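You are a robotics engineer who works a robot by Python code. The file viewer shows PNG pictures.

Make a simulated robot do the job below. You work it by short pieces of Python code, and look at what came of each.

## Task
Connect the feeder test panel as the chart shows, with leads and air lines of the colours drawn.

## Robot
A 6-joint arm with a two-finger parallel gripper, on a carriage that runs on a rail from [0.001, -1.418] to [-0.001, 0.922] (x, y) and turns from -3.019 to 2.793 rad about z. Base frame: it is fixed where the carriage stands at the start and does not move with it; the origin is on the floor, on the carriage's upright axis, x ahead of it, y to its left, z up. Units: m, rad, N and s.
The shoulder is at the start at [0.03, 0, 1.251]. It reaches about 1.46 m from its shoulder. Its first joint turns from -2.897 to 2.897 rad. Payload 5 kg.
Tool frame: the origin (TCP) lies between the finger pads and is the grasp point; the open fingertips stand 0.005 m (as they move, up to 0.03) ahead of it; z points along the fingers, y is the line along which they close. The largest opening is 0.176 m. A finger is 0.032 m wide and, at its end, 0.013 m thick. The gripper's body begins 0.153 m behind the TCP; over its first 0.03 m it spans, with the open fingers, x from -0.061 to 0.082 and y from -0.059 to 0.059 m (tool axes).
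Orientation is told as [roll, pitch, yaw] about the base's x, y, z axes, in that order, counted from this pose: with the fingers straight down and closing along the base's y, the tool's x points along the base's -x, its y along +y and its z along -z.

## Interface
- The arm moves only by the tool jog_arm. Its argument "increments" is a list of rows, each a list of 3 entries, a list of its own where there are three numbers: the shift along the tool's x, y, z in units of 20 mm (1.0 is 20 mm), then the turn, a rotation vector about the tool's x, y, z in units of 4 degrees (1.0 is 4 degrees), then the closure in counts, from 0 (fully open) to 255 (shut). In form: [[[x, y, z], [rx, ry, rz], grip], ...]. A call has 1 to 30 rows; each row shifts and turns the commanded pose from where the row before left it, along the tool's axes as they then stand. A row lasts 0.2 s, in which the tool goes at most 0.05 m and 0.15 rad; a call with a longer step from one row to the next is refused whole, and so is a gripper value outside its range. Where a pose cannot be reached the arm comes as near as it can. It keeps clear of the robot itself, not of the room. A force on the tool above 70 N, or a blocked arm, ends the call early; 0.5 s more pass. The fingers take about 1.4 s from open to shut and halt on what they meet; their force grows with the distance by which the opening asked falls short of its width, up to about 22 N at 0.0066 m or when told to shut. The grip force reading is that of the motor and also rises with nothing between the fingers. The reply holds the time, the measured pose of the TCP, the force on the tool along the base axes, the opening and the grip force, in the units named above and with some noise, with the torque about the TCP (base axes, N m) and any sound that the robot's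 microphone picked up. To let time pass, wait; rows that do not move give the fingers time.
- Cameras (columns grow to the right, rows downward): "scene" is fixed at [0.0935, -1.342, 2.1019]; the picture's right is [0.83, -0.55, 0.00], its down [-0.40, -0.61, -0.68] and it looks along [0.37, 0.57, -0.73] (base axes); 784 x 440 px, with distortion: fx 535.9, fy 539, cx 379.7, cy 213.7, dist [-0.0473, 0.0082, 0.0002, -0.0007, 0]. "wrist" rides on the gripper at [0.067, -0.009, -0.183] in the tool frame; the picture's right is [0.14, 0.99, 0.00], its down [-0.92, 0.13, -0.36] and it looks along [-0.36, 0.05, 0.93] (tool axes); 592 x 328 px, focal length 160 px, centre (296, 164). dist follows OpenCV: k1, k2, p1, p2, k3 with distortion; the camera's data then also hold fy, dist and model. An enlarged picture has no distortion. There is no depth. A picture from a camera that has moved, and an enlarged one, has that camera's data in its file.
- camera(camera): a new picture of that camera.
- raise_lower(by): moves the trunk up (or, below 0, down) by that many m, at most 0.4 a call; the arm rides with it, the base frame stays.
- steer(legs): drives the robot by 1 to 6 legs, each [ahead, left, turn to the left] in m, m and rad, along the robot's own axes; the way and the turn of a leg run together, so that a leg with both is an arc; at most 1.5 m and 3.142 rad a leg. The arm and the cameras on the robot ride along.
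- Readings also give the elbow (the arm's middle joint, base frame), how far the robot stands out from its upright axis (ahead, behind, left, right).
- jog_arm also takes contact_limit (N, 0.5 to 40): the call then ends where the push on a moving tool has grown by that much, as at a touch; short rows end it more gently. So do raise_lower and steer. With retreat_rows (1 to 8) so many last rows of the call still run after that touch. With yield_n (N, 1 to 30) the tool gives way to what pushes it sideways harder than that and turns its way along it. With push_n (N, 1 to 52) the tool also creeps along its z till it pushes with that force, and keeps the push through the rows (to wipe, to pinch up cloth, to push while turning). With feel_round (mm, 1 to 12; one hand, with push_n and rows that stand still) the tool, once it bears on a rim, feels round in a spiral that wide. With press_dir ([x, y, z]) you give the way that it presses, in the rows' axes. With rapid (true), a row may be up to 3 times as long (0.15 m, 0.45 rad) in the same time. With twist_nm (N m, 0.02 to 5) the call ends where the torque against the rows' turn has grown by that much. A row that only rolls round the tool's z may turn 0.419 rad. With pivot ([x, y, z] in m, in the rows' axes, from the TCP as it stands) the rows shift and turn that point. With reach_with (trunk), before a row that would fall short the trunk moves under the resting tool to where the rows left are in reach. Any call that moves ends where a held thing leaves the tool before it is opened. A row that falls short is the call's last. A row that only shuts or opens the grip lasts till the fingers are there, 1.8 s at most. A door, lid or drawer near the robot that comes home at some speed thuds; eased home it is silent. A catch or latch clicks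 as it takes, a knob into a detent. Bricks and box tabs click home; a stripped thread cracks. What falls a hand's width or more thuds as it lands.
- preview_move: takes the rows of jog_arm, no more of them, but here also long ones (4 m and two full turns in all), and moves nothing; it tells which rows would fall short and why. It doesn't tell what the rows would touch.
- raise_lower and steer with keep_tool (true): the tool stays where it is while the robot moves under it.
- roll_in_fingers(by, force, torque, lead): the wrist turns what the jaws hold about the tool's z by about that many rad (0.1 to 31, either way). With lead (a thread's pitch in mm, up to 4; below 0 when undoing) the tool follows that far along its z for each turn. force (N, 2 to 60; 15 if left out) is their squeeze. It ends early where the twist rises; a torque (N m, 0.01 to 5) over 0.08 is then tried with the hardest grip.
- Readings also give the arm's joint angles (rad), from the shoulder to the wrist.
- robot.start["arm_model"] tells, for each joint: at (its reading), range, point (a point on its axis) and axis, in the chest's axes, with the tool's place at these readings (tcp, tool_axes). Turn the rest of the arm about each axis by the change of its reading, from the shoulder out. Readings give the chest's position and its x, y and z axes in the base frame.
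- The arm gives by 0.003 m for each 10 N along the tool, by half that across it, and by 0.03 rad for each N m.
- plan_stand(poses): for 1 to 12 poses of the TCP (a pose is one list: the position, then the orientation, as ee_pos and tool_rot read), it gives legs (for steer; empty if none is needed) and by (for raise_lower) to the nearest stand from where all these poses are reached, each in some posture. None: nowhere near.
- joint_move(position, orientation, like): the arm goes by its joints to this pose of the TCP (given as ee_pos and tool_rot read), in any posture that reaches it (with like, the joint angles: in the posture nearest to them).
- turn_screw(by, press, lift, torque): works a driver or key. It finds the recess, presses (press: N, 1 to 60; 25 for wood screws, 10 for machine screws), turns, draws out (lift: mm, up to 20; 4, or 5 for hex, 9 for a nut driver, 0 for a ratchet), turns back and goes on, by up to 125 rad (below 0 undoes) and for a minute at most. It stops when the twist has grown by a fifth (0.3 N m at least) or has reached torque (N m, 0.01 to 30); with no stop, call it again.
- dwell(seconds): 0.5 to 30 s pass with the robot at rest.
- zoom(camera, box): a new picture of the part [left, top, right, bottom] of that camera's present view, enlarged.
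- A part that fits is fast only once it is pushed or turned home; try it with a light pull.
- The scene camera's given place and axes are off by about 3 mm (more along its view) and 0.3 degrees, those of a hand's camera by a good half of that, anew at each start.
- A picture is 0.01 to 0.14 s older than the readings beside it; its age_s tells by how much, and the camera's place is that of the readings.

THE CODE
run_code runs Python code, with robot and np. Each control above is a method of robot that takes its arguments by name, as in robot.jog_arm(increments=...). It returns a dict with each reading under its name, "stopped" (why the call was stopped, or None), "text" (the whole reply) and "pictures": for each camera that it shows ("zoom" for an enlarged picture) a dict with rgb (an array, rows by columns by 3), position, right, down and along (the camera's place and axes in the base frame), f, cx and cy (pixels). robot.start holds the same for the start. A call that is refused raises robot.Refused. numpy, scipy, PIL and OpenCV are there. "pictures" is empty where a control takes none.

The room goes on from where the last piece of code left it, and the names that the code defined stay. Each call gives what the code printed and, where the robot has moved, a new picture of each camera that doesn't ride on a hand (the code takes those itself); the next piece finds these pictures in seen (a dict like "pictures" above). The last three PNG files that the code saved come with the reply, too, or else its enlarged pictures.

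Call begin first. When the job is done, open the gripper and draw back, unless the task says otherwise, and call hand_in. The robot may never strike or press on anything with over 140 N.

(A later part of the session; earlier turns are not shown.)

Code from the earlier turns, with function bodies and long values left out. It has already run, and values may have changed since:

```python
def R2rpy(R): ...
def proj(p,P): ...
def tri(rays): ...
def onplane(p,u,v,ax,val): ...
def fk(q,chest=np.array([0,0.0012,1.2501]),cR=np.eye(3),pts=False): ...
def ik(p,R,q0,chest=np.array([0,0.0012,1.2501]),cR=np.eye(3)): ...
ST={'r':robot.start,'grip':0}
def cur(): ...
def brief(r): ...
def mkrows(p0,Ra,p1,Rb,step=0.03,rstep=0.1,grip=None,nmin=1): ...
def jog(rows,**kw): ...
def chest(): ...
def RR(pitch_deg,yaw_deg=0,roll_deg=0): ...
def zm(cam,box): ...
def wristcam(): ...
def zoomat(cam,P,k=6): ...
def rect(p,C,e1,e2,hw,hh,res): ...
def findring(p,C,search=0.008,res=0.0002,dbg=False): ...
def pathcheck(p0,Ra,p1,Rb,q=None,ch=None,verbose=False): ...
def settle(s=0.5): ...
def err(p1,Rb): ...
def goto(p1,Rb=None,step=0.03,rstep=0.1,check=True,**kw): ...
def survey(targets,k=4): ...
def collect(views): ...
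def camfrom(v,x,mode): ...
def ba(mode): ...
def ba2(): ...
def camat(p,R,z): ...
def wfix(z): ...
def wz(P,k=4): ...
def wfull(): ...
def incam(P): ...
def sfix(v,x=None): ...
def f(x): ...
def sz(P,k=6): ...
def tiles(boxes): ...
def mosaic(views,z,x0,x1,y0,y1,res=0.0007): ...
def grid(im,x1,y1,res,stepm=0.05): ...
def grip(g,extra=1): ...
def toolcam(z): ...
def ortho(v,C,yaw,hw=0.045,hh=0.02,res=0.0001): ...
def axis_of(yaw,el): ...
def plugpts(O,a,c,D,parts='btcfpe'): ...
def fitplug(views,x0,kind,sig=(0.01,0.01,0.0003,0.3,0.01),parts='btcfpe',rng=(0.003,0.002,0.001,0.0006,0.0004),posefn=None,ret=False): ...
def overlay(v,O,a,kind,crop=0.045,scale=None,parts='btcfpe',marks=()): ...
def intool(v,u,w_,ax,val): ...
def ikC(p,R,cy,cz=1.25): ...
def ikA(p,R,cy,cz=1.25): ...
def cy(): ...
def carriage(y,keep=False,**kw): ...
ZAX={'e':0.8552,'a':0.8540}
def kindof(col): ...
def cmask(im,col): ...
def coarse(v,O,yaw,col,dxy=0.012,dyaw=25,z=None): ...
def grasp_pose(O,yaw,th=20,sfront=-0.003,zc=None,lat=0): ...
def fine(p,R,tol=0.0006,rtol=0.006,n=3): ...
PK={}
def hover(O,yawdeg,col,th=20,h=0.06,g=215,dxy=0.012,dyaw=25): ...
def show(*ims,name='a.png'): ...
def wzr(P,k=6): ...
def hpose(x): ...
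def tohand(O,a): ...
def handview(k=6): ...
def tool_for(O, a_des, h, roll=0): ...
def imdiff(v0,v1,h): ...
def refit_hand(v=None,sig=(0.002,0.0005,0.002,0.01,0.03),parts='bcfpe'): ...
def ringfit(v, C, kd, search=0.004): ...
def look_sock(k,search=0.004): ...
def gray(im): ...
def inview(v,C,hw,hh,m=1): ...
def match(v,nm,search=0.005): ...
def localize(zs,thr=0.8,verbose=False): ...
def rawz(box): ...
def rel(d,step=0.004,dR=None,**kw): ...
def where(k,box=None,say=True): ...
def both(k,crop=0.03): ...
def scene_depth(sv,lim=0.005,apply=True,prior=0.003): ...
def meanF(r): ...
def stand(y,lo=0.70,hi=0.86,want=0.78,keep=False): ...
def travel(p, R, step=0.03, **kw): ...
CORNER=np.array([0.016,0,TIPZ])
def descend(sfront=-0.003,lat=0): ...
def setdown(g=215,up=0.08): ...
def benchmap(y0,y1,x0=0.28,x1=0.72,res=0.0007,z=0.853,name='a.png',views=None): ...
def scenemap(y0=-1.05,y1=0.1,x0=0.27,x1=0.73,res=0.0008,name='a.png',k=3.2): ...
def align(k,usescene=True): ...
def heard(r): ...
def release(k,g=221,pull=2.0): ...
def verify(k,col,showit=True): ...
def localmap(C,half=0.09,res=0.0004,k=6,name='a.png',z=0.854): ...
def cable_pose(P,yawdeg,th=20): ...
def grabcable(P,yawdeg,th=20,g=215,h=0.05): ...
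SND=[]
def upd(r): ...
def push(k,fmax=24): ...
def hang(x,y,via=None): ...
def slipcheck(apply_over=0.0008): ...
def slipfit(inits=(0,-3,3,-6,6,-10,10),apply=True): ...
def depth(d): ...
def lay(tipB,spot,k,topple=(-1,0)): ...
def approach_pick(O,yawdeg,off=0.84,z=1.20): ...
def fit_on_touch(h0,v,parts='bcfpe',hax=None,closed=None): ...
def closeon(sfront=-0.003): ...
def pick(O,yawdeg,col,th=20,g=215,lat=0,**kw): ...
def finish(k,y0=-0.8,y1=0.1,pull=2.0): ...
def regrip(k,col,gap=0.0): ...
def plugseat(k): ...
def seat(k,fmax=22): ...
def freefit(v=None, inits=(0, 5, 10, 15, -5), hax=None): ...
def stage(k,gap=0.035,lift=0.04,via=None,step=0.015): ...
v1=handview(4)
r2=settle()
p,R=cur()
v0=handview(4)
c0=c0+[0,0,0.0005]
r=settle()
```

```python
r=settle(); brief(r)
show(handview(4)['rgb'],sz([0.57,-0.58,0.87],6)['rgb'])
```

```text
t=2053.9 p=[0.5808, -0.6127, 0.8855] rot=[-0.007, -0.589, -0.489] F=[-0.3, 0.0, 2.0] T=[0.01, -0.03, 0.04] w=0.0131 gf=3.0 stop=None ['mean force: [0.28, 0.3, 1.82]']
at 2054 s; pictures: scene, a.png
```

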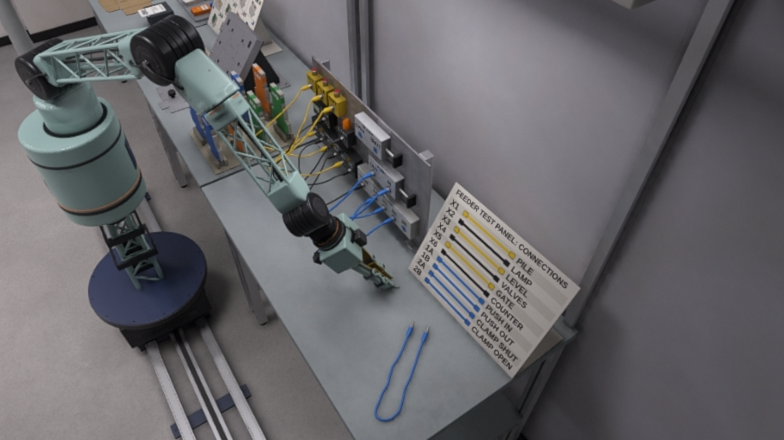

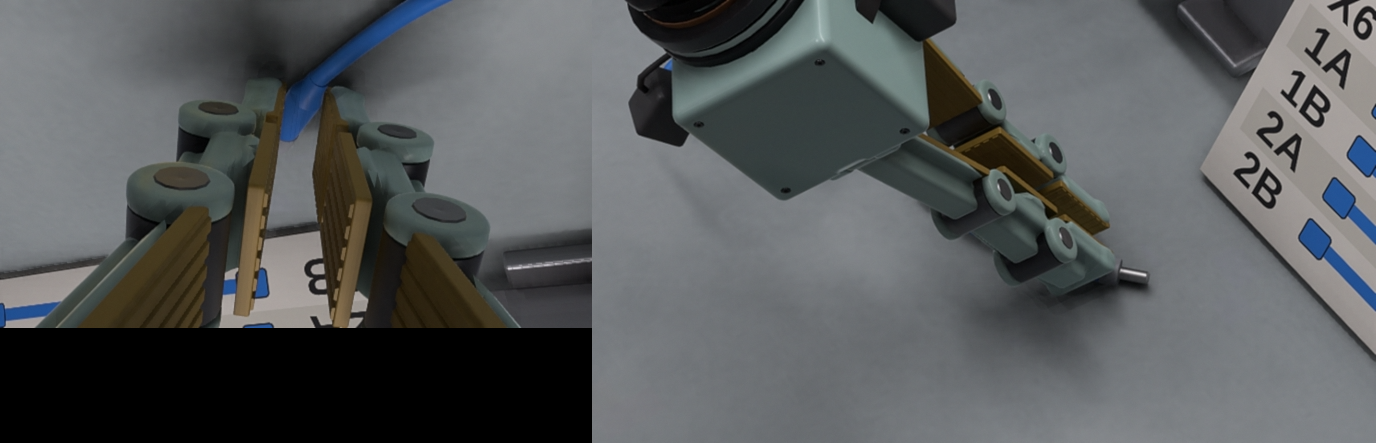

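```python
p,R=cur(); c1=p+R@CORNER; print(c1)
for th,yw in ((33,-42),(33,-56)):
    Rn=RR(th,yw); cc=c1+[-0.002,0,-0.0005]; r=goto(cc-Rn@CORNER,Rn,step=0.003,contact_limit=6); print(r['stopped']); r=settle(); print(th,r['mean force'],r['gripper_width'],r['gripper_force'],(cur()[0]+cur()[1]@CORNER).round(4))
show(handview(4)['rgb'],sz([0.57,-0.58,0.87],6)['rgb'])
```

```text
[ 0.5832 -0.6142  0.8525]
None
33 [0.14, 0.12, 0.64] 0.0127 2.3 [ 0.583  -0.6149  0.8505]
Traceback (most recent call last):
  File "code146", line 3, in <module>
    Rn=RR(th,yw); cc=c1+[-0.002,0,-0.0005]; r=goto(cc-Rn@CORNER,Rn,step=0.003,contact_limit=6); print(r['stopped']); r=settle(); print(th,r['mean force'],r['gripper_width'],r['gripper_force'],(cur()[0]+cur()[1]@CORNER).round(4))
                                              ~~~~^^^^^^^^^^^^^^^^^^^^^^^^^^^^^^^^^^^^^^^^^^^^
  File "code12", line 24, in goto
    if not ok: raise RuntimeError('path: '+why)
               ^^^^^^^^^^^^^^^^^^^^^^^^^^^^^^^^
RuntimeError: path: singular at 1.00 q=[ 1.05  1.08  0.    1.42  0.61  0.07 -0.67]
at 2055 s; pictures: scene
```

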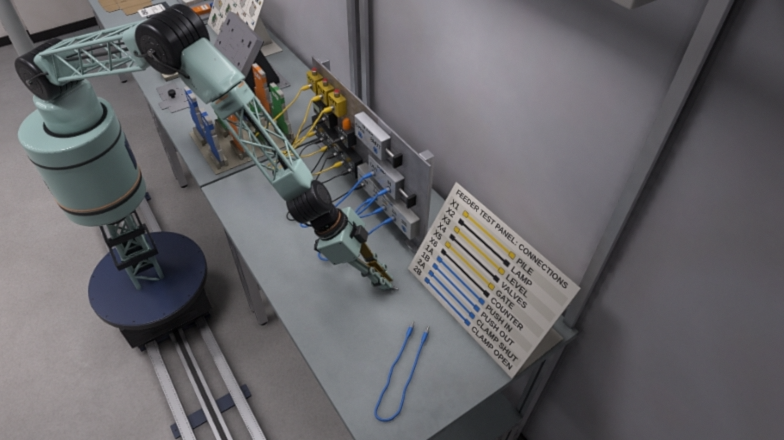

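```python
print(ST['r']['joint angles'],cy())
show(handview(4)['rgb'],sz([0.57,-0.58,0.87],6)['rgb'])
```

```text
[1.098, 1.096, 0.0, 1.388, 1.061, 0.23, -1.37] 0.3304
at 2055 s; pictures: a.png
```

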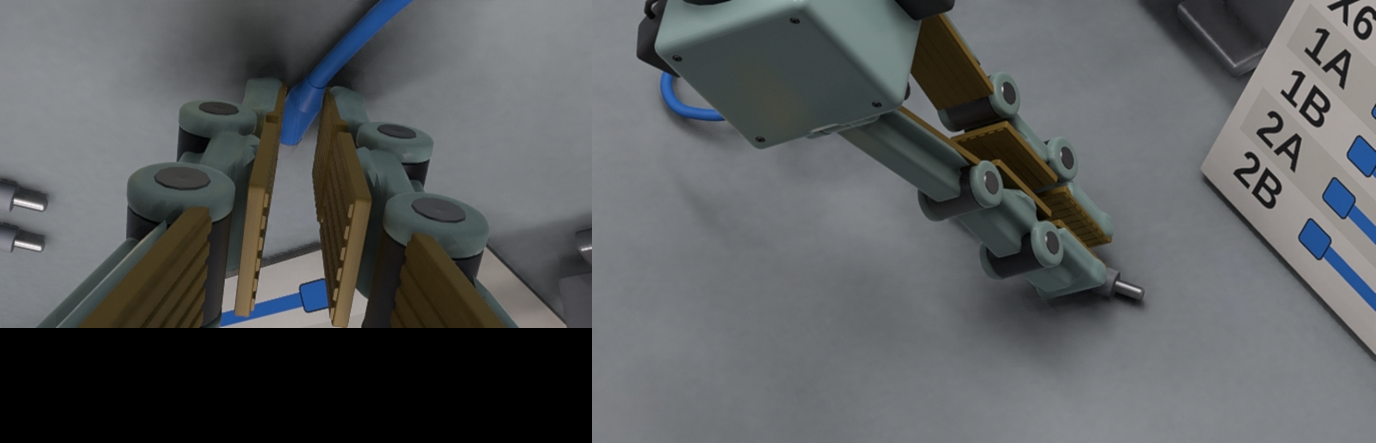

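```python
p,R=cur(); c1=p+R@CORNER; ims=[]
for th,yw in ((28,-50),(24,-56),(20,-60)):
    Rn=RR(th,yw); r=goto(c1-Rn@CORNER,Rn,step=0.003,contact_limit=5); print(r['stopped']); r=settle(); print(th,r['mean force'],r['gripper_width'],r['gripper_force'],(cur()[0]+cur()[1]@CORNER).round(4),r['joint angles'])
    ims.append(handview(4)['rgb'][:,150:450])
    if np.linalg.norm(r['mean force'])>6: break
show(*ims,sz([0.57,-0.58,0.87],6)['rgb'][:,200:])
```

```text
None
28 [-0.27, -0.42, 0.42] 0.0127 2.0 [ 0.5833 -0.6148  0.852 ] [1.065, 1.101, 0.0, 1.323, 0.368, 0.255, -0.525]
stopped in row 2: the force on the tool changed by as much as was asked; the commanded pose now lies on the row's line, as far along as the tool got
24 [0.07, 0.06, -0.2] 0.0127 2.0 [ 0.5822 -0.6146  0.8517] [1.047, 1.117, 0.0, 1.257, 0.098, 0.353, -0.164]
stopped in row 2: the force on the tool changed by as much as was asked; the commanded pose now lies on the row's line, as far along as the tool got
20 [-0.2, -0.4, 1.9] 0.0127 2.6 [ 0.5836 -0.6148  0.8511] [1.04, 1.133, 0.0, 1.196, 0.03, 0.443, -0.047]
at 2060 s; pictures: scene, a.png
```

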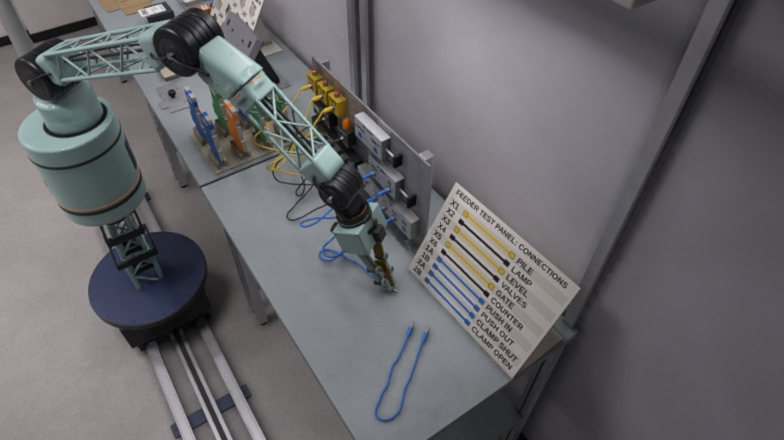

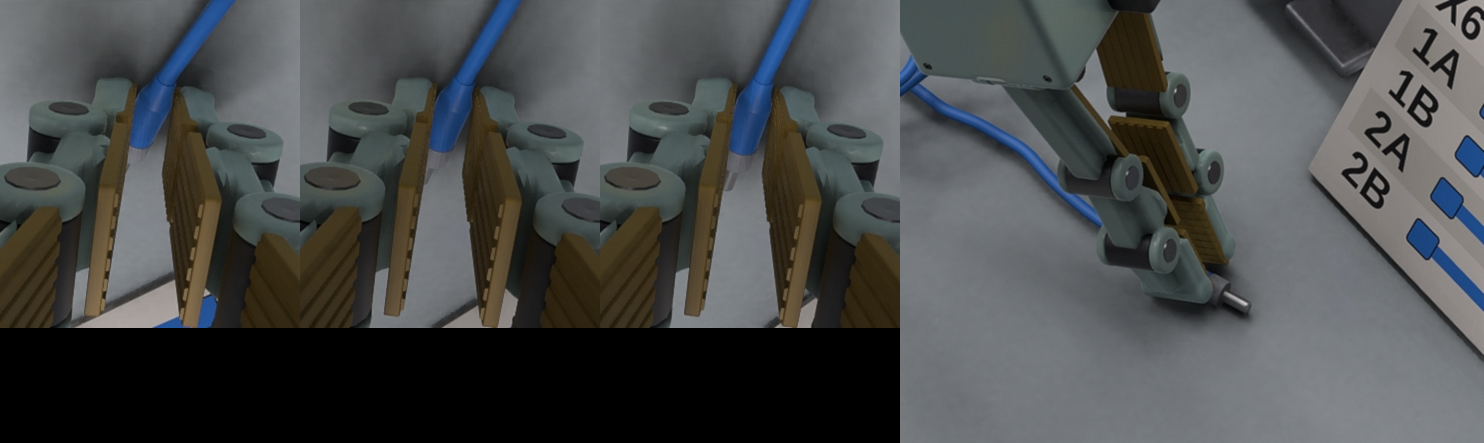

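```python
p,R=cur(); c1=p+R@CORNER; print(np.degrees(R2rpy(R)))
Rn=RR(20,-66); goto(c1+[0,0,0.0005]-Rn@CORNER,Rn,step=0.002); r=settle(); print(r['mean force'],np.degrees(R2rpy(cur()[1])))
r=rel([0,0,-0.005],step=0.001,contact_limit=2.5); r2=settle(); p,R=cur(); c1=p+R@CORNER; print(bool(r['stopped']),c1,r2['mean force'])
PK.update(col='b',kd=kindof('b'),th=20)
v=handview(); a=axis_of(np.radians(-70),0); O=np.r_[c1[:2]+a[:2]*0.034,ZAX[PK['kd']]]
h=tohand(O,a); h,q,sf=fit_on_touch(h,v,parts='btcfpe'); print('open: front corner',round(sf*1000,1),'lateral',round(h[1]*1000,1),'side',round(np.degrees(h[3]),1),q)
show(overlay(v,*hpose(h),PK['kd'],parts='btcfpe'))
```

```text
[  0.2292 -21.1994 -58.6136]
[-0.43, 0.12, 0.13] [  0.     -20.2254 -65.5464]
True [ 0.5829 -0.6153  0.8513] [-0.06, 0.2, 0.05]
open: front corner -2.2 lateral -1.5 side -5.0 {'rms': 0.06444928200800067, 'n': 55, 'N': 69}
at 2063 s; pictures: scene, a.png
```

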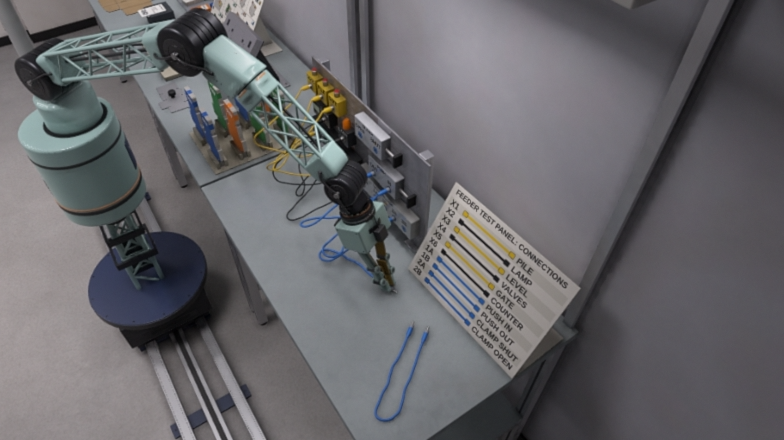

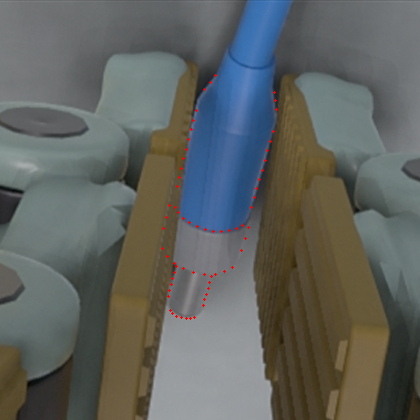

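```python
r=grip(255,extra=2); r=settle(); print('closed',r['gripper_width'],r['gripper_force'],r['mean force'],cur()[0]+cur()[1]@CORNER)
h[1]=0.0007;h[3]=0.0; v=handview()
h,q,sf=fit_on_touch(h,v,parts='cfpe'); PK['h']=h; PK['hv']=v; print('in hand',h[:3],np.degrees(h[3:]).round(1),'front corner',round(sf*1000,1),q)
i0=overlay(v,*hpose(h),PK['kd'],parts='cfpe'); hk=h.copy()
i1=freefit(inits=(0,5,-5)); hf=PK['h'].copy(); PK['h']=hk
show(i0,i1)
```

```text
closed 0.0121 20.0 [0.04, 0.23, -0.29] [ 0.5829 -0.6154  0.8514]
in hand [-0.0159  0.0005  0.0355] [-0.  20.3] front corner -2.2 {'rms': 0.11316309191425361, 'n': 34, 'N': 45}
0 [-0.09 -0.12] [-0.1  0.9] {'rms': 0.07324123997006755, 'n': 41, 'N': 51} 26.5
5 [-0.1  -0.12] [-0.1  1. ] {'rms': 0.0703923928043637, 'n': 41, 'N': 51} 26.5
-5 [-0.07 -0.11] [-0.2  0.9] {'rms': 0.06766872270973405, 'n': 40, 'N': 51} 26.5
[-0.0159  0.0003  0.0355 -0.0026  0.3644] front corner -0.002181775682688546
at 2065 s; pictures: scene, a.png
```

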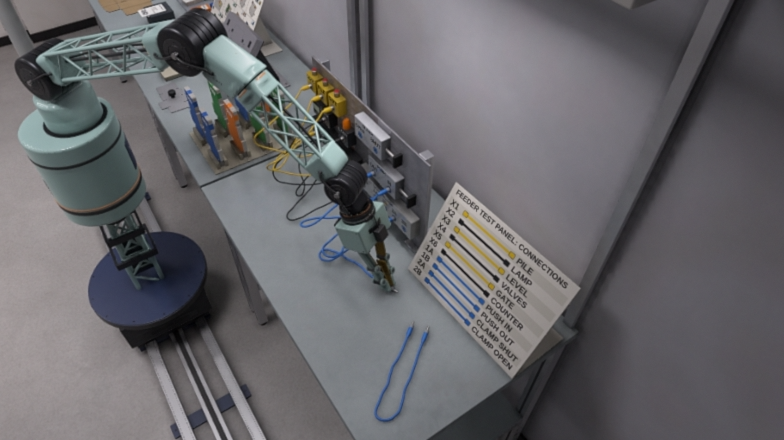

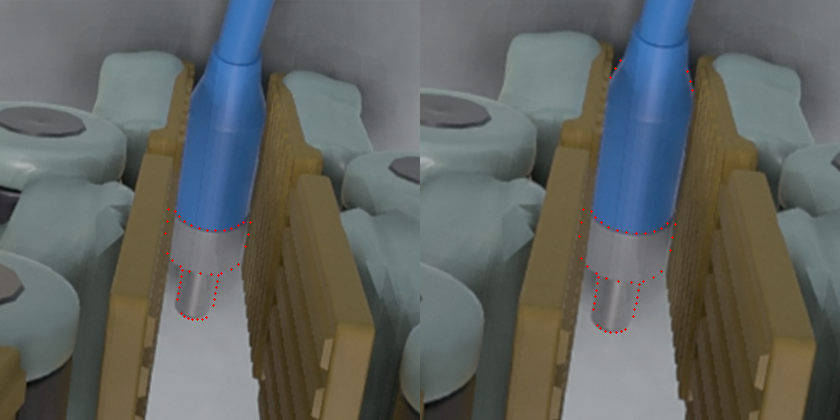

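```python
rel([-0.01,-0.015,0.05],step=0.008)
goto([0.50,-0.62,1.02],RR(18,-30),step=0.01)
goto([0.46,-0.56,1.15],RR(20,0),step=0.01); r=settle(1.0); brief(r)
show(sz([0.53,-0.48,0.98],3.5)['rgb'],wfull()['rgb'])
```

```text
t=2075.2 p=[0.4592, -0.5609, 1.1511] rot=[-0.001, -0.355, 0.009] F=[0.2, -0.2, -0.7] T=[-0.01, -0.03, -0.01] w=0.0121 gf=19.5 stop=None ['mean force: [0.29, 0.2, -0.49]']
at 2076 s; pictures: scene, a.png
```

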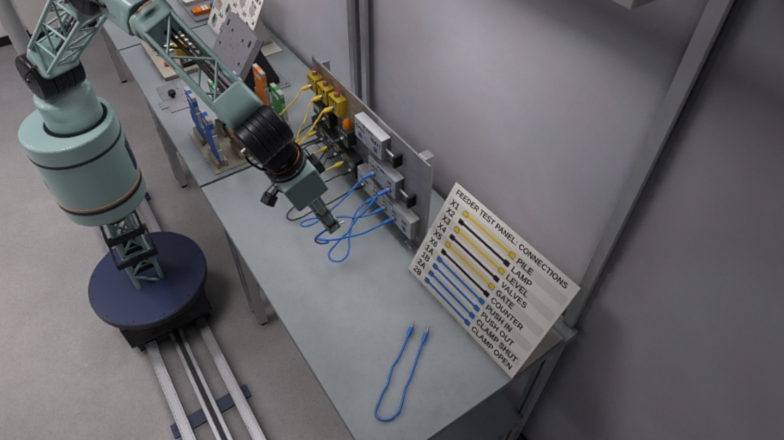

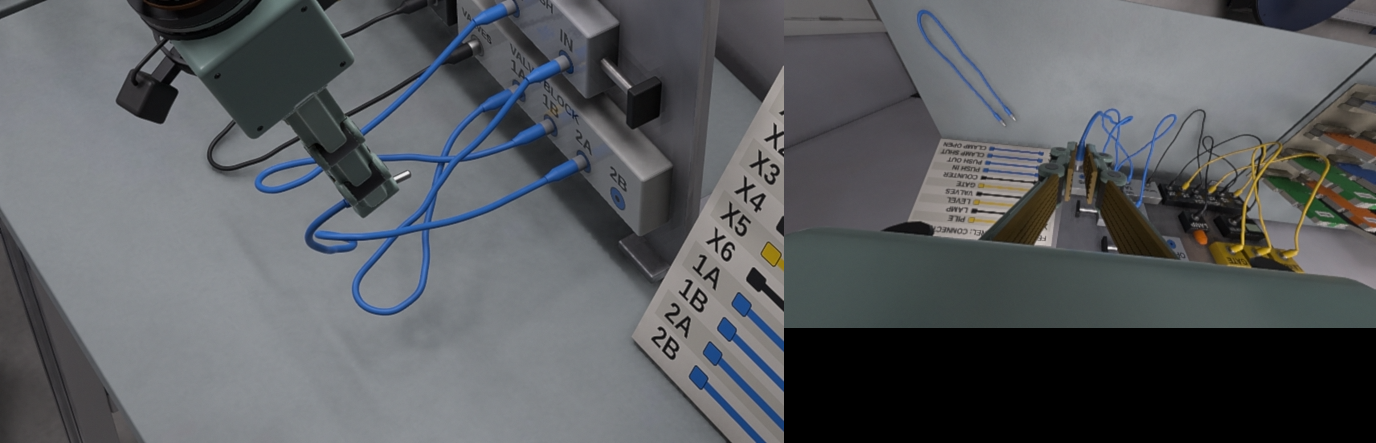

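```python
goto([0.53,-0.48,1.17],RR(20,0),step=0.01); carriage(cy()+0.10)
print(stage('SHUT',lift=0,step=0.01)); print(cy()-cur()[0][1])
```

```text
SHUT tip-sock mm [-33.88  -0.57   1.49] axis [-1. -1.] n=13 rms=0.08 d=[ 0.08 -0.5   0.13]
slip: along -0.07 lat -0.11 ang [-0.7 -1.5] tip [-0.22 -0.54 -0.84] {'rms': 0.06905580210756064, 'n': 42, 'N': 45}
SHUT tip-sock mm [-13.25   0.04   0.32] axis [-1. -1.] n=11 rms=0.08 d=[-0.29 -0.68 -0.35]
SHUT tip-sock mm [-4.77 -0.75 -0.54] axis [-0. -1.] n=12 rms=0.06 d=[ 0.09 -0.61 -0.51]
depth fix mm 2.0 per edge [np.float64(-5.0), np.float64(3.0), np.float64(0.2)] score [2.3 5.4 4.5]
True
0.8131999999999999
at 2089 s; pictures: scene, a.png
```

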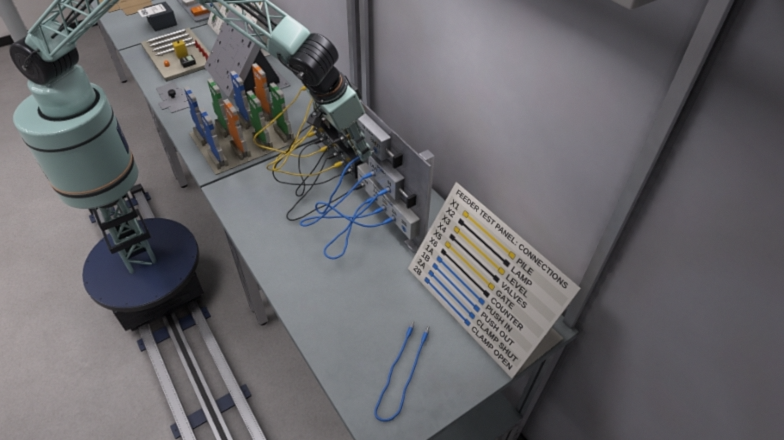

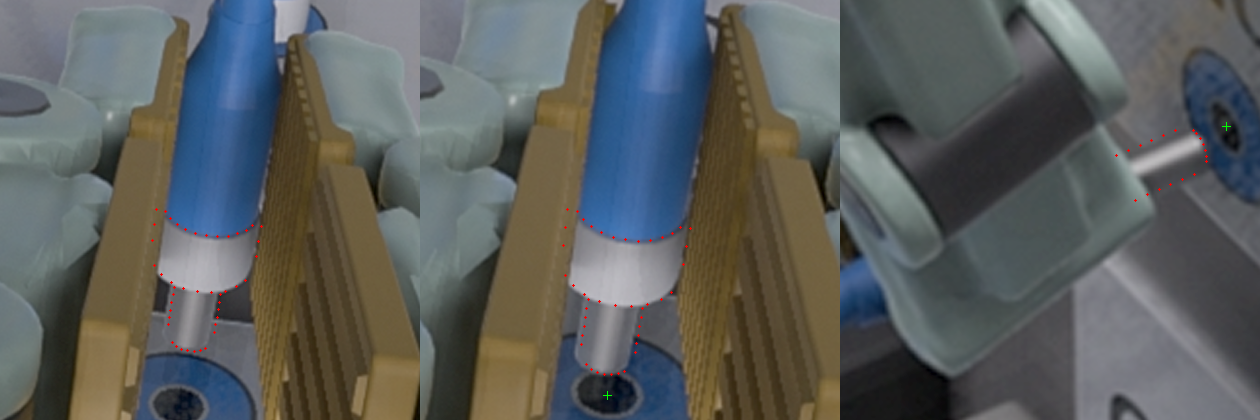

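```python
im=slipfit(inits=(0,-2,2)); print(PK['h'])
e,ax,info=where('SHUT'); rel([-e[0]-0.005,-e[1],-e[2]],step=0.003); settle()
e,ax,info=where('SHUT'); a,b=both('SHUT'); scene_depth(PK['last'][1],apply=False); PK['e']=e; show(im,a,b)
```

```text
0 [ 0.1  -0.16] [-0.4  0.2] {'rms': 0.06035289895209353, 'n': 48, 'N': 51} 31.1
-2 [ 0.09 -0.16] [-0.4  0.1] {'rms': 0.061603537766864995, 'n': 48, 'N': 51} 31.1
2 [ 0.11 -0.16] [-0.4  0.2] {'rms': 0.058170598631392983, 'n': 48, 'N': 51} 31.1
[-0.016   0.0002  0.0356 -0.0067  0.3585]
SHUT tip-sock mm [-4.66 -1.1  -0.67] axis [-6. -5.] n=11 rms=0.07 d=[ 0.08 -0.6  -0.52]
SHUT tip-sock mm [-4.93  0.34  0.13] axis [-6. -5.] n=10 rms=0.07 d=[-0.09 -0.45 -0.91]
depth fix mm 1.7 per edge [np.float64(-5.0), np.float64(2.4), np.float64(0.3)] score [1.8 6.  4.5]
at 2090 s; pictures: scene, a.png
```

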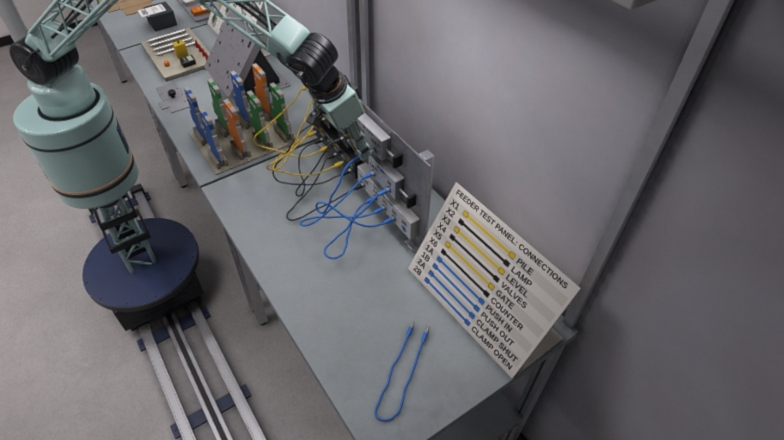

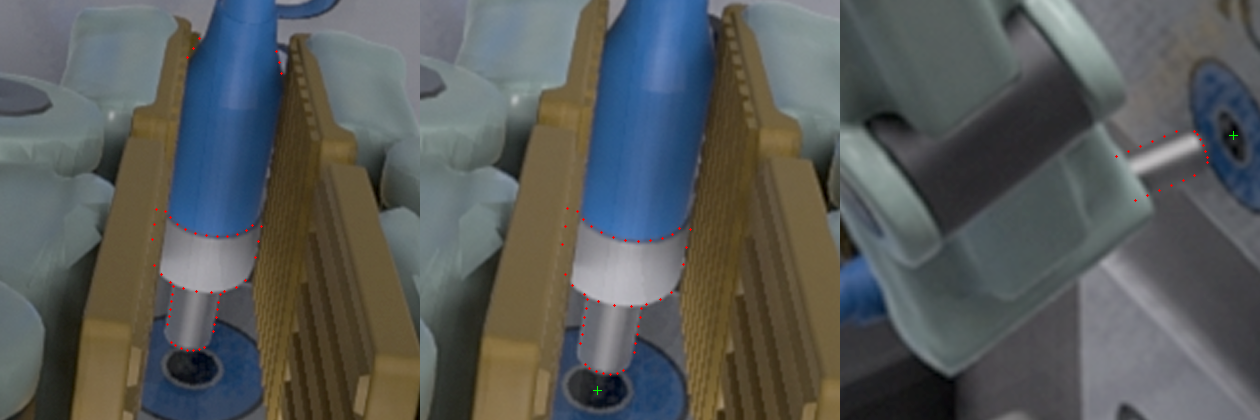

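```python
def seat(k,fmax=22):
    n0=len(SND);log=[]
    for i in range(14):
        r=rel([0.003 if len(SND)==n0 else 0.002,0,0],step=0.001); r2=settle(); F=meanF(r2); log.append(F.round(1).tolist())
        if abs(r2['wrist_torque'][1]+0.027*F[0])>0.45: print('CHATTER?',r2['wrist_torque'],r2['tool_rot'])
        if (len(SND)>n0 and F[0]<-15.5) or F[0]<-fmax: break
        if len(SND)>n0 and where(k,say=False)[0][0]>0.0158: break
        lat=np.array([0,F[1],F[2]])
        if np.linalg.norm(lat)>4: rel(np.clip(lat*0.00012,-0.0007,0.0007))
    e,ax,info=where(k); print('forces',log); PK['e']=e; PK['F']=F
    return len(SND)>n0 and e[0]>0.012
depth(0.0004); PK['e']=where('SHUT')[0]
finish('SHUT',y0=-1.05,y1=-0.1); print(SND[-2:])
```

```text
SHUT tip-sock mm [-4.66  0.36 -0.17] axis [-6. -5.] n=10 rms=0.07 d=[-0.08 -0.45 -0.92]
SHUT tip-sock mm [-2.27 -0.02 -0.24] axis [-7. -5.] n=11 rms=0.08 d=[ 0.41 -0.11 -0.48]
SHUT tip-sock mm [4.78 0.19 0.07] axis [ -7. -10.] n=11 rms=0.06 d=[-0.68 -0.49  0.06]
push False [-4.26 -0.6  -1.7 ]
   >> 2098.6 heard: snap
SHUT tip-sock mm [16.56 -0.6   0.15] axis [ -7. -20.] n=10 rms=0.08 d=[ 0.86 -0.81  0.92]
forces [[-4.8, 1.0, -0.5], [-8.8, 1.0, -0.6], [-9.9, -0.6, -0.8], [-10.2, 0.4, -0.4], [-13.7, 0.1, -1.1], [-15.2, 0.5, -1.8]]
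pushed True
SHUT tip-sock mm [16.42 -0.14  0.58] axis [-8. -2.] n=11 rms=0.07 d=[ 0.12 -0.58  0.43]
pull test [-4.6, -2.0, 4.2]
SHUT seat mm [-0.2 -0.  -0. ] [-0.2 -0.1] {'rms': 0.008509171970535008, 'n': 35, 'N': 35} 7
released True
[(1915.6, 'heard: snap'), (2098.6, 'heard: snap')]
at 2113 s; pictures: scene, a.png, m.png
```

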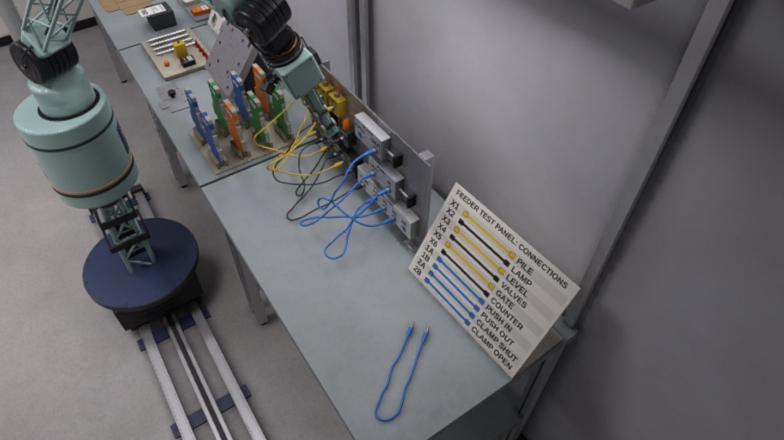

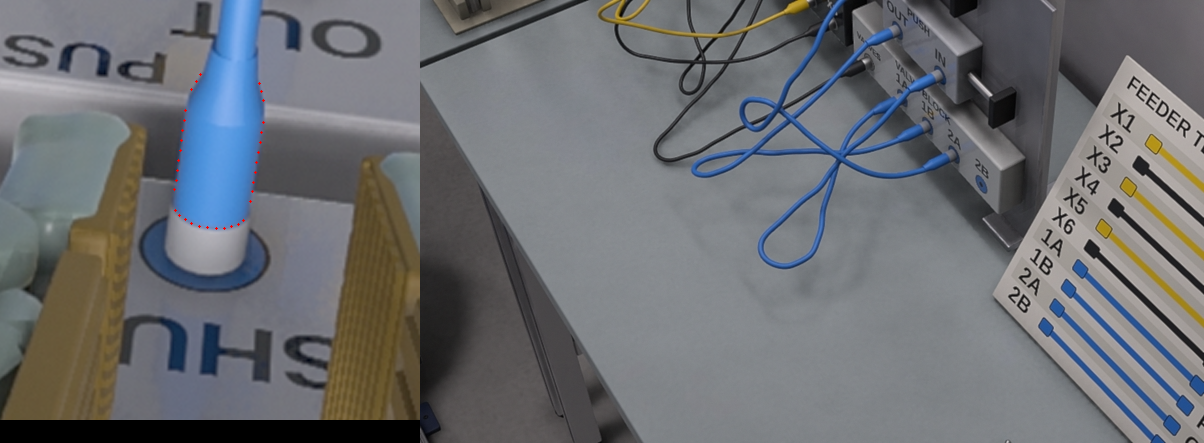

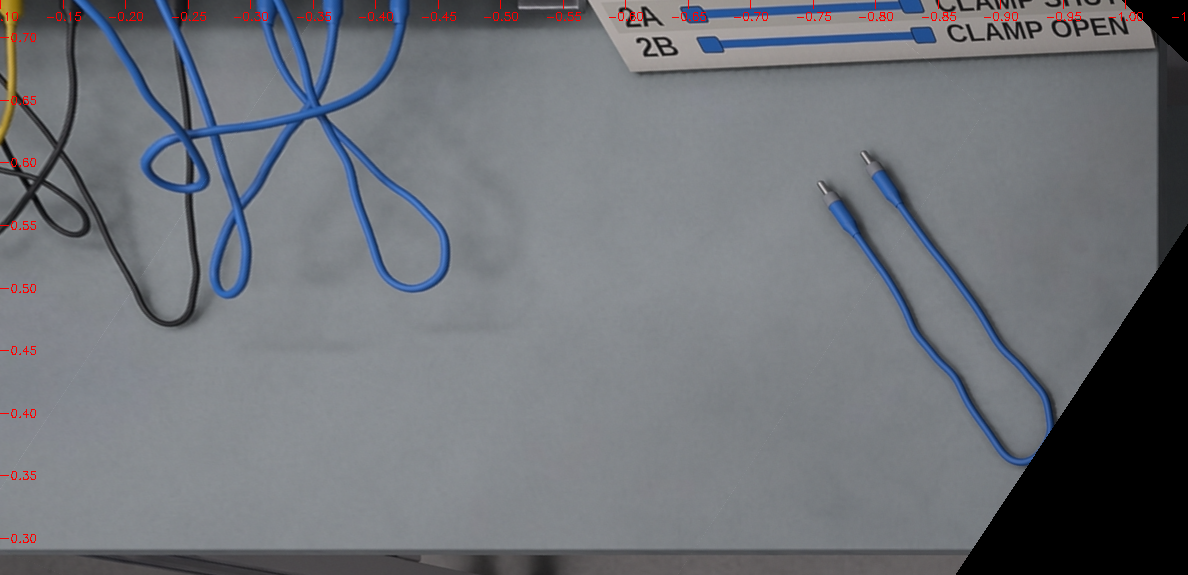

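```python
O=(0.574,-0.766)
approach_pick(O,34,off=0.84,z=1.24)
print(pick(O,34,'b',g=217))
```

```text
stand 0.84 [1.117, 0.895, 0.0, 1.002, 0.356, 1.314, -1.82]
plug [ 0.5728 -0.7644  0.8538] yaw 35.0 el -0.4 score 0.99 {'rms': 0.09046785904626768, 'n': 64, 'N': 69}
refit [ 0.5742 -0.7649  0.8537] [35.1 -0.6] {'rms': 0.07424836610296968, 'n': 66, 'N': 69}
down True [-1.6  0.9  1.3] [-0.14, 0.03, 0.19]
open: front corner -2.5 lateral -0.6 side -0.2 {'rms': 0.05201940906309941, 'n': 66, 'N': 69}
closed 0.012 21.8 [0.21, 0.19, 0.09]
in hand [-0.0167  0.0007  0.0358] [-0.  20.3] front corner -3.0 {'rms': 0.06831611523979746, 'n': 44, 'N': 45}
True
at 2128 s; pictures: scene, p.png
```

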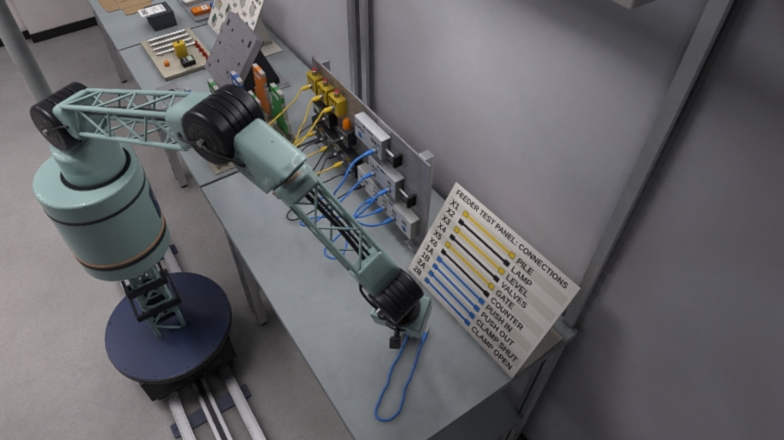

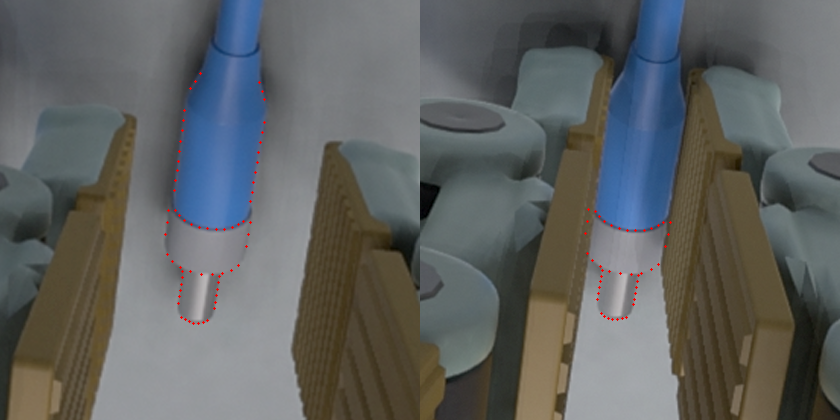

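```python
rel([0,0,0.05],step=0.008); carriage(cy()+0.10)
p,R=cur(); goto([0.60,-0.66,0.96],RR(20,25),step=0.008); carriage(cy()+0.08)
goto([0.62,-0.56,0.965],RR(20,5),step=0.008); r=settle(1.0); brief(r); print(cy())
scenemap(y0=-1.05,y1=-0.3,res=0.0008,name='m.png')
```

```text
t=2137.7 p=[0.6192, -0.5586, 0.9671] rot=[0.004, -0.349, 0.086] F=[0.2, 0.2, -0.2] T=[-0.04, -0.06, -0.01] w=0.012 gf=21.9 stop=None ['mean force: [-0.18, -0.15, -0.38]']
0.2343
at 2138 s; pictures: scene, m.png
```

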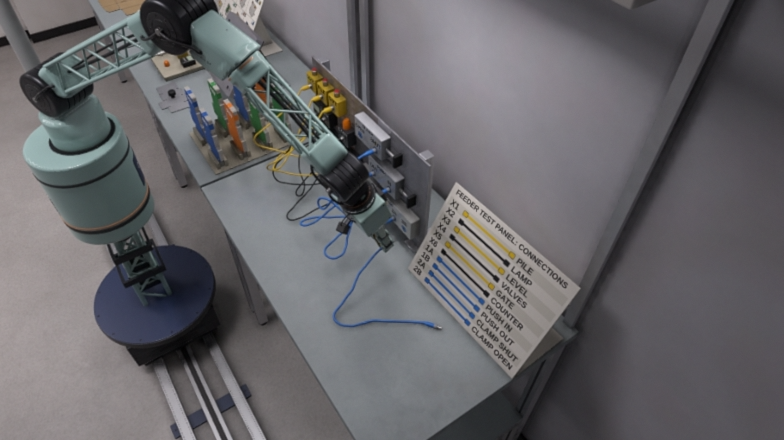

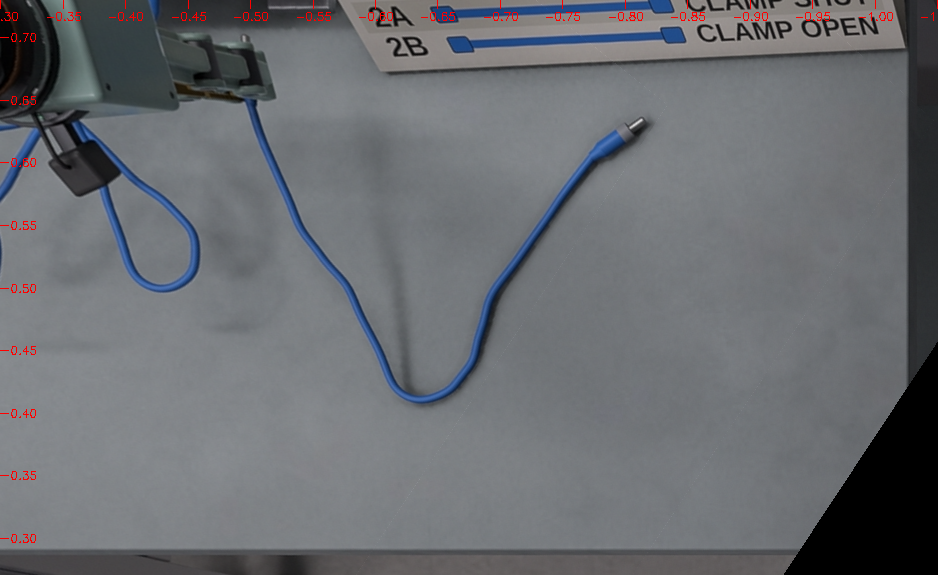

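```python
print(stage('2B',lift=0,step=0.008)); print(cy()-cur()[0][1]); brief(settle())
```

```text
2B tip-sock mm [-34.28  -0.83  -0.85] axis [-1.  2.] n=6 rms=0.04 d=[-0.53  0.23  0.53]
slip: along -0.11 lat 0.02 ang [ 0.1 -0.1] tip [ 0.09  0.06 -0.07] {'rms': 0.055995524733663066, 'n': 43, 'N': 45}
2B tip-sock mm [-11.54   0.29   0.36] axis [-2.  4.] n=6 rms=0.03 d=[ 0.45 -0.12 -0.33]
2B tip-sock mm [-6.   -0.6  -0.77] axis [-2.  4.] n=5 rms=0.03 d=[-0.1   0.95  0.64]
depth fix mm 2.1 per edge [np.float64(-0.8), np.float64(1.8), np.float64(2.4)] score [1.1 5.6 3.9]
True
0.809
t=2146.6 p=[0.6602, -0.5318, 0.9606] rot=[-0.004, -0.359, -0.001] F=[-0.5, 0.3, 0.4] T=[-0.01, -0.03, 0.01] w=0.012 gf=21.6 stop=None ['mean force: [0.17, -0.47, 0.06]']
at 2147 s; pictures: scene, a.png
```

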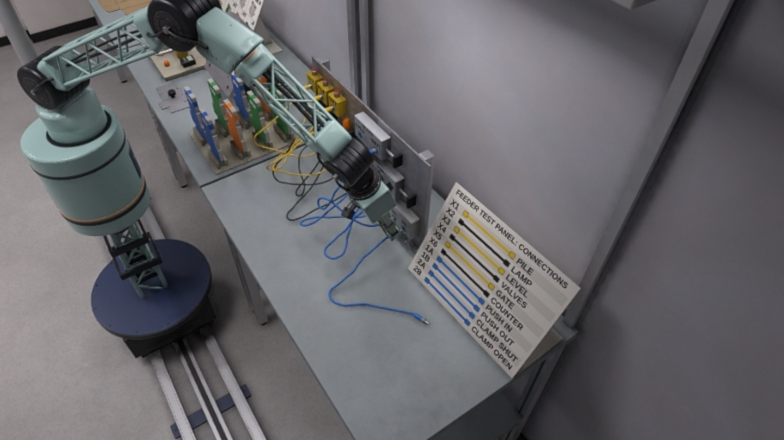

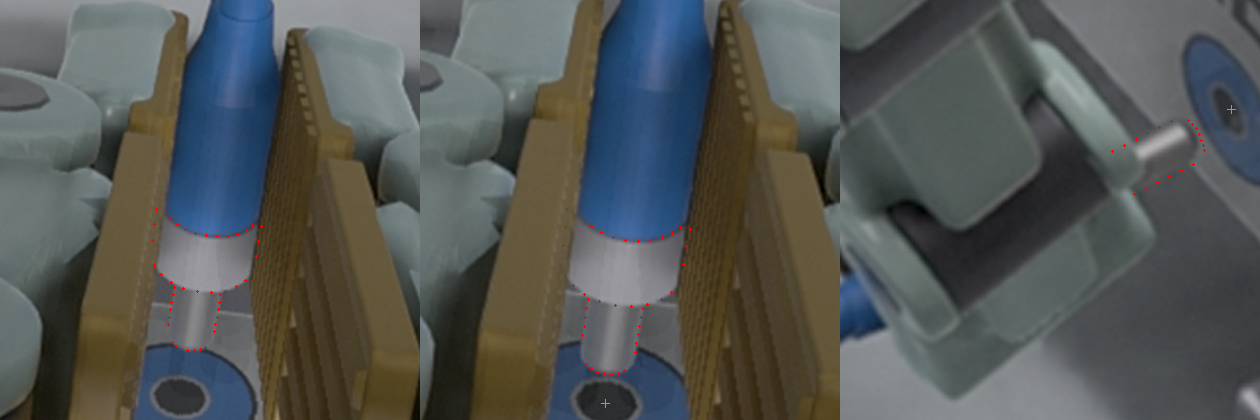

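```python
finish('2B',y0=-1.05,y1=-0.1); print(SND[-2:])
```

```text
2B tip-sock mm [-1.3   0.58 -0.1 ] axis [-2.  5.] n=4 rms=0.03 d=[ 0.57  0.08 -0.73]
2B tip-sock mm [-1.29  0.59 -0.08] axis [-2.  5.] n=4 rms=0.03 d=[ 0.58  0.09 -0.72]
2B tip-sock mm [ 5.71  0.02 -0.96] axis [ 3. -5.] n=5 rms=0.04 d=[ 0.15  0.1  -0.78]
push False [-3.56  1.29 -1.93]
   >> 2156.3 heard: snap
2B tip-sock mm [15.54  0.   -0.96] axis [ -0. -17.] n=4 rms=0.02 d=[-0.67  1.55  0.52]
forces [[-3.5, 1.0, -1.8], [-7.1, 1.3, -1.0], [-10.8, 2.0, -0.9], [-9.1, 1.3, -1.4], [-13.0, 2.7, -1.2], [-17.4, 2.8, -1.4]]
pushed True
2B tip-sock mm [15.76  0.24  0.47] axis [ 1. -1.] n=4 rms=0.02 d=[-0.1   0.93  0.69]
pull test [-4.1, -1.5, 3.4]
2B seat mm [-0.1  0.1 -0. ] [-0.  -0.2] {'rms': 0.008973751601969929, 'n': 35, 'N': 35} 5
released True
[(2098.6, 'heard: snap'), (2156.3, 'heard: snap')]
at 2172 s; pictures: scene, a.png, m.png
```

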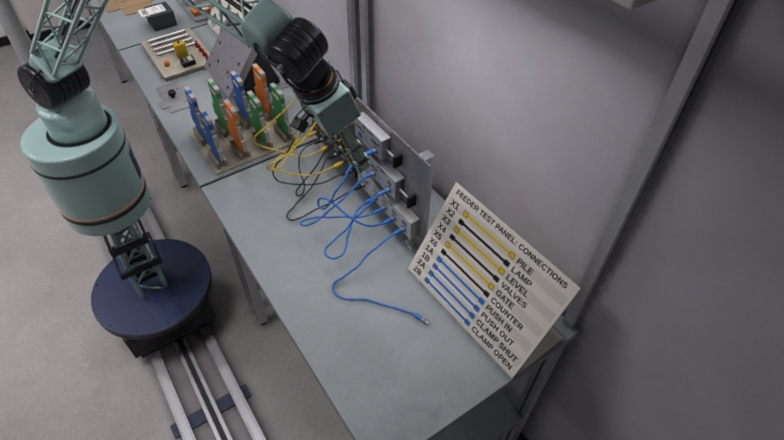

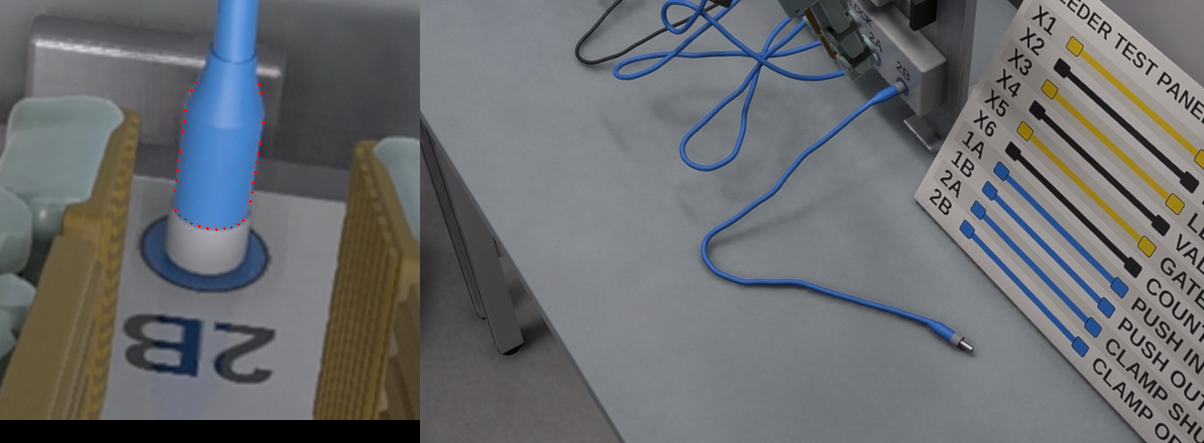

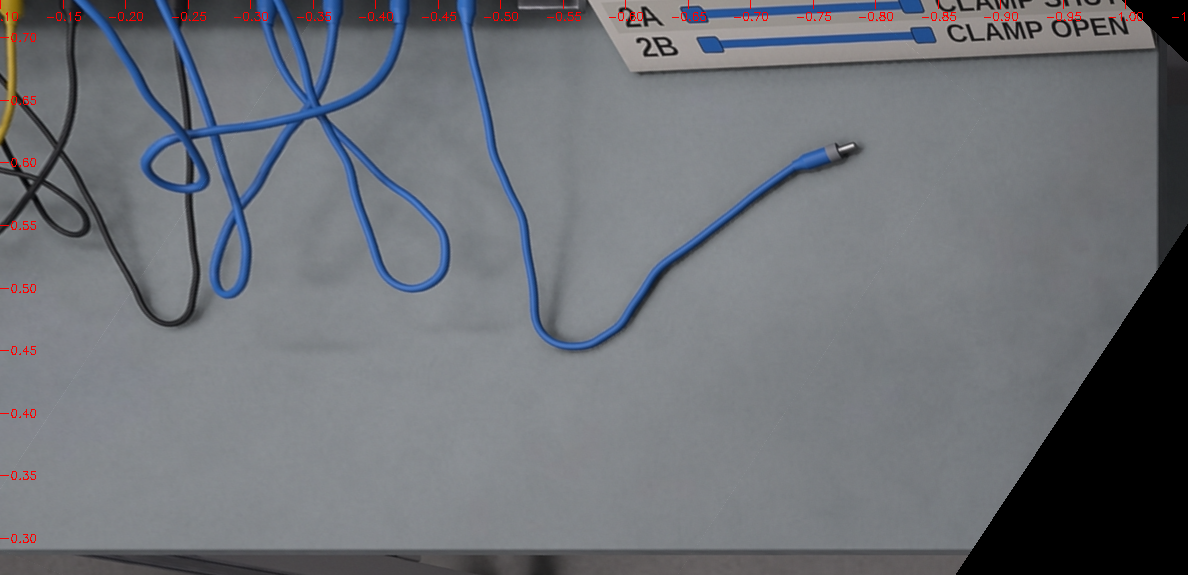

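```python
O=(0.608,-0.771)
approach_pick(O,-76,off=0.92,z=1.22)
print(pick(O,-76,'b')); print(ST['r']['joint angles'])
```

```text
stand 0.92 [0.97, 0.862, 0.0, 1.117, -0.154, 0.834, 0.428]
plug [ 0.611  -0.7741  0.8539] yaw -71.4 el 0.1 score 0.99 {'rms': 0.09282446211336831, 'n': 61, 'N': 69}
refit [ 0.611  -0.7748  0.8538] [-71.1   0. ] {'rms': 0.008579096546694415, 'n': 58, 'N': 69}
down True [-0.2  0.1  1.5] [-0.6, 0.64, 0.75]
open: front corner -1.7 lateral -0.8 side -0.1 {'rms': 0.004011796815649431, 'n': 62, 'N': 69}
closed 0.012 21.9 [-0.12, 0.01, 0.19]
in hand [-0.0153  0.0006  0.0353] [-0.  20.3] front corner -1.5 {'rms': 0.06938921236150648, 'n': 40, 'N': 45}
True
[0.979, 1.124, 0.0, 1.218, -0.192, 0.466, 0.407]
at 2188 s; pictures: scene, p.png
```

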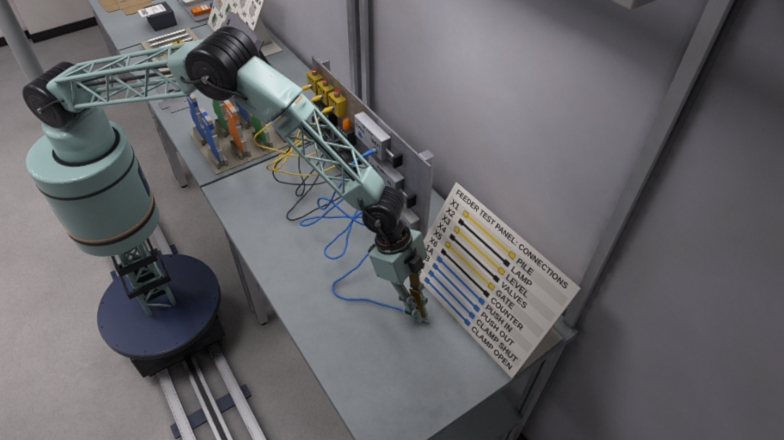

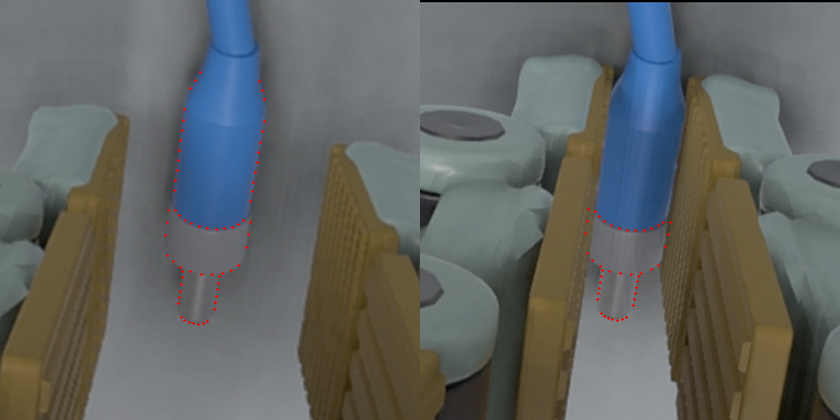

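```python
rel([0,0,0.07],step=0.008)
goto([0.54,-0.70,1.05],RR(18,-35),step=0.01)
goto([0.50,-0.63,1.17],RR(20,0),step=0.01)
carriage(cy()+0.15)
p,R=cur(); goto([0.51,p[1],1.21],RR(20,0),step=0.01)
carriage(cy()+0.12); r=settle(); brief(r); print(cy())
show(sz([0.56,-0.43,1.02],3.2)['rgb'],wfull()['rgb'])
```

```text
t=2203.1 p=[0.5082, -0.3657, 1.2087] rot=[-0.003, -0.346, 0.0] F=[0.3, -1.5, -0.6] T=[0.02, -0.01, 0.02] w=0.012 gf=21.4 stop=None ['mean force: [0.1, -0.12, -0.21]']
0.441
at 2203 s; pictures: scene, a.png
```

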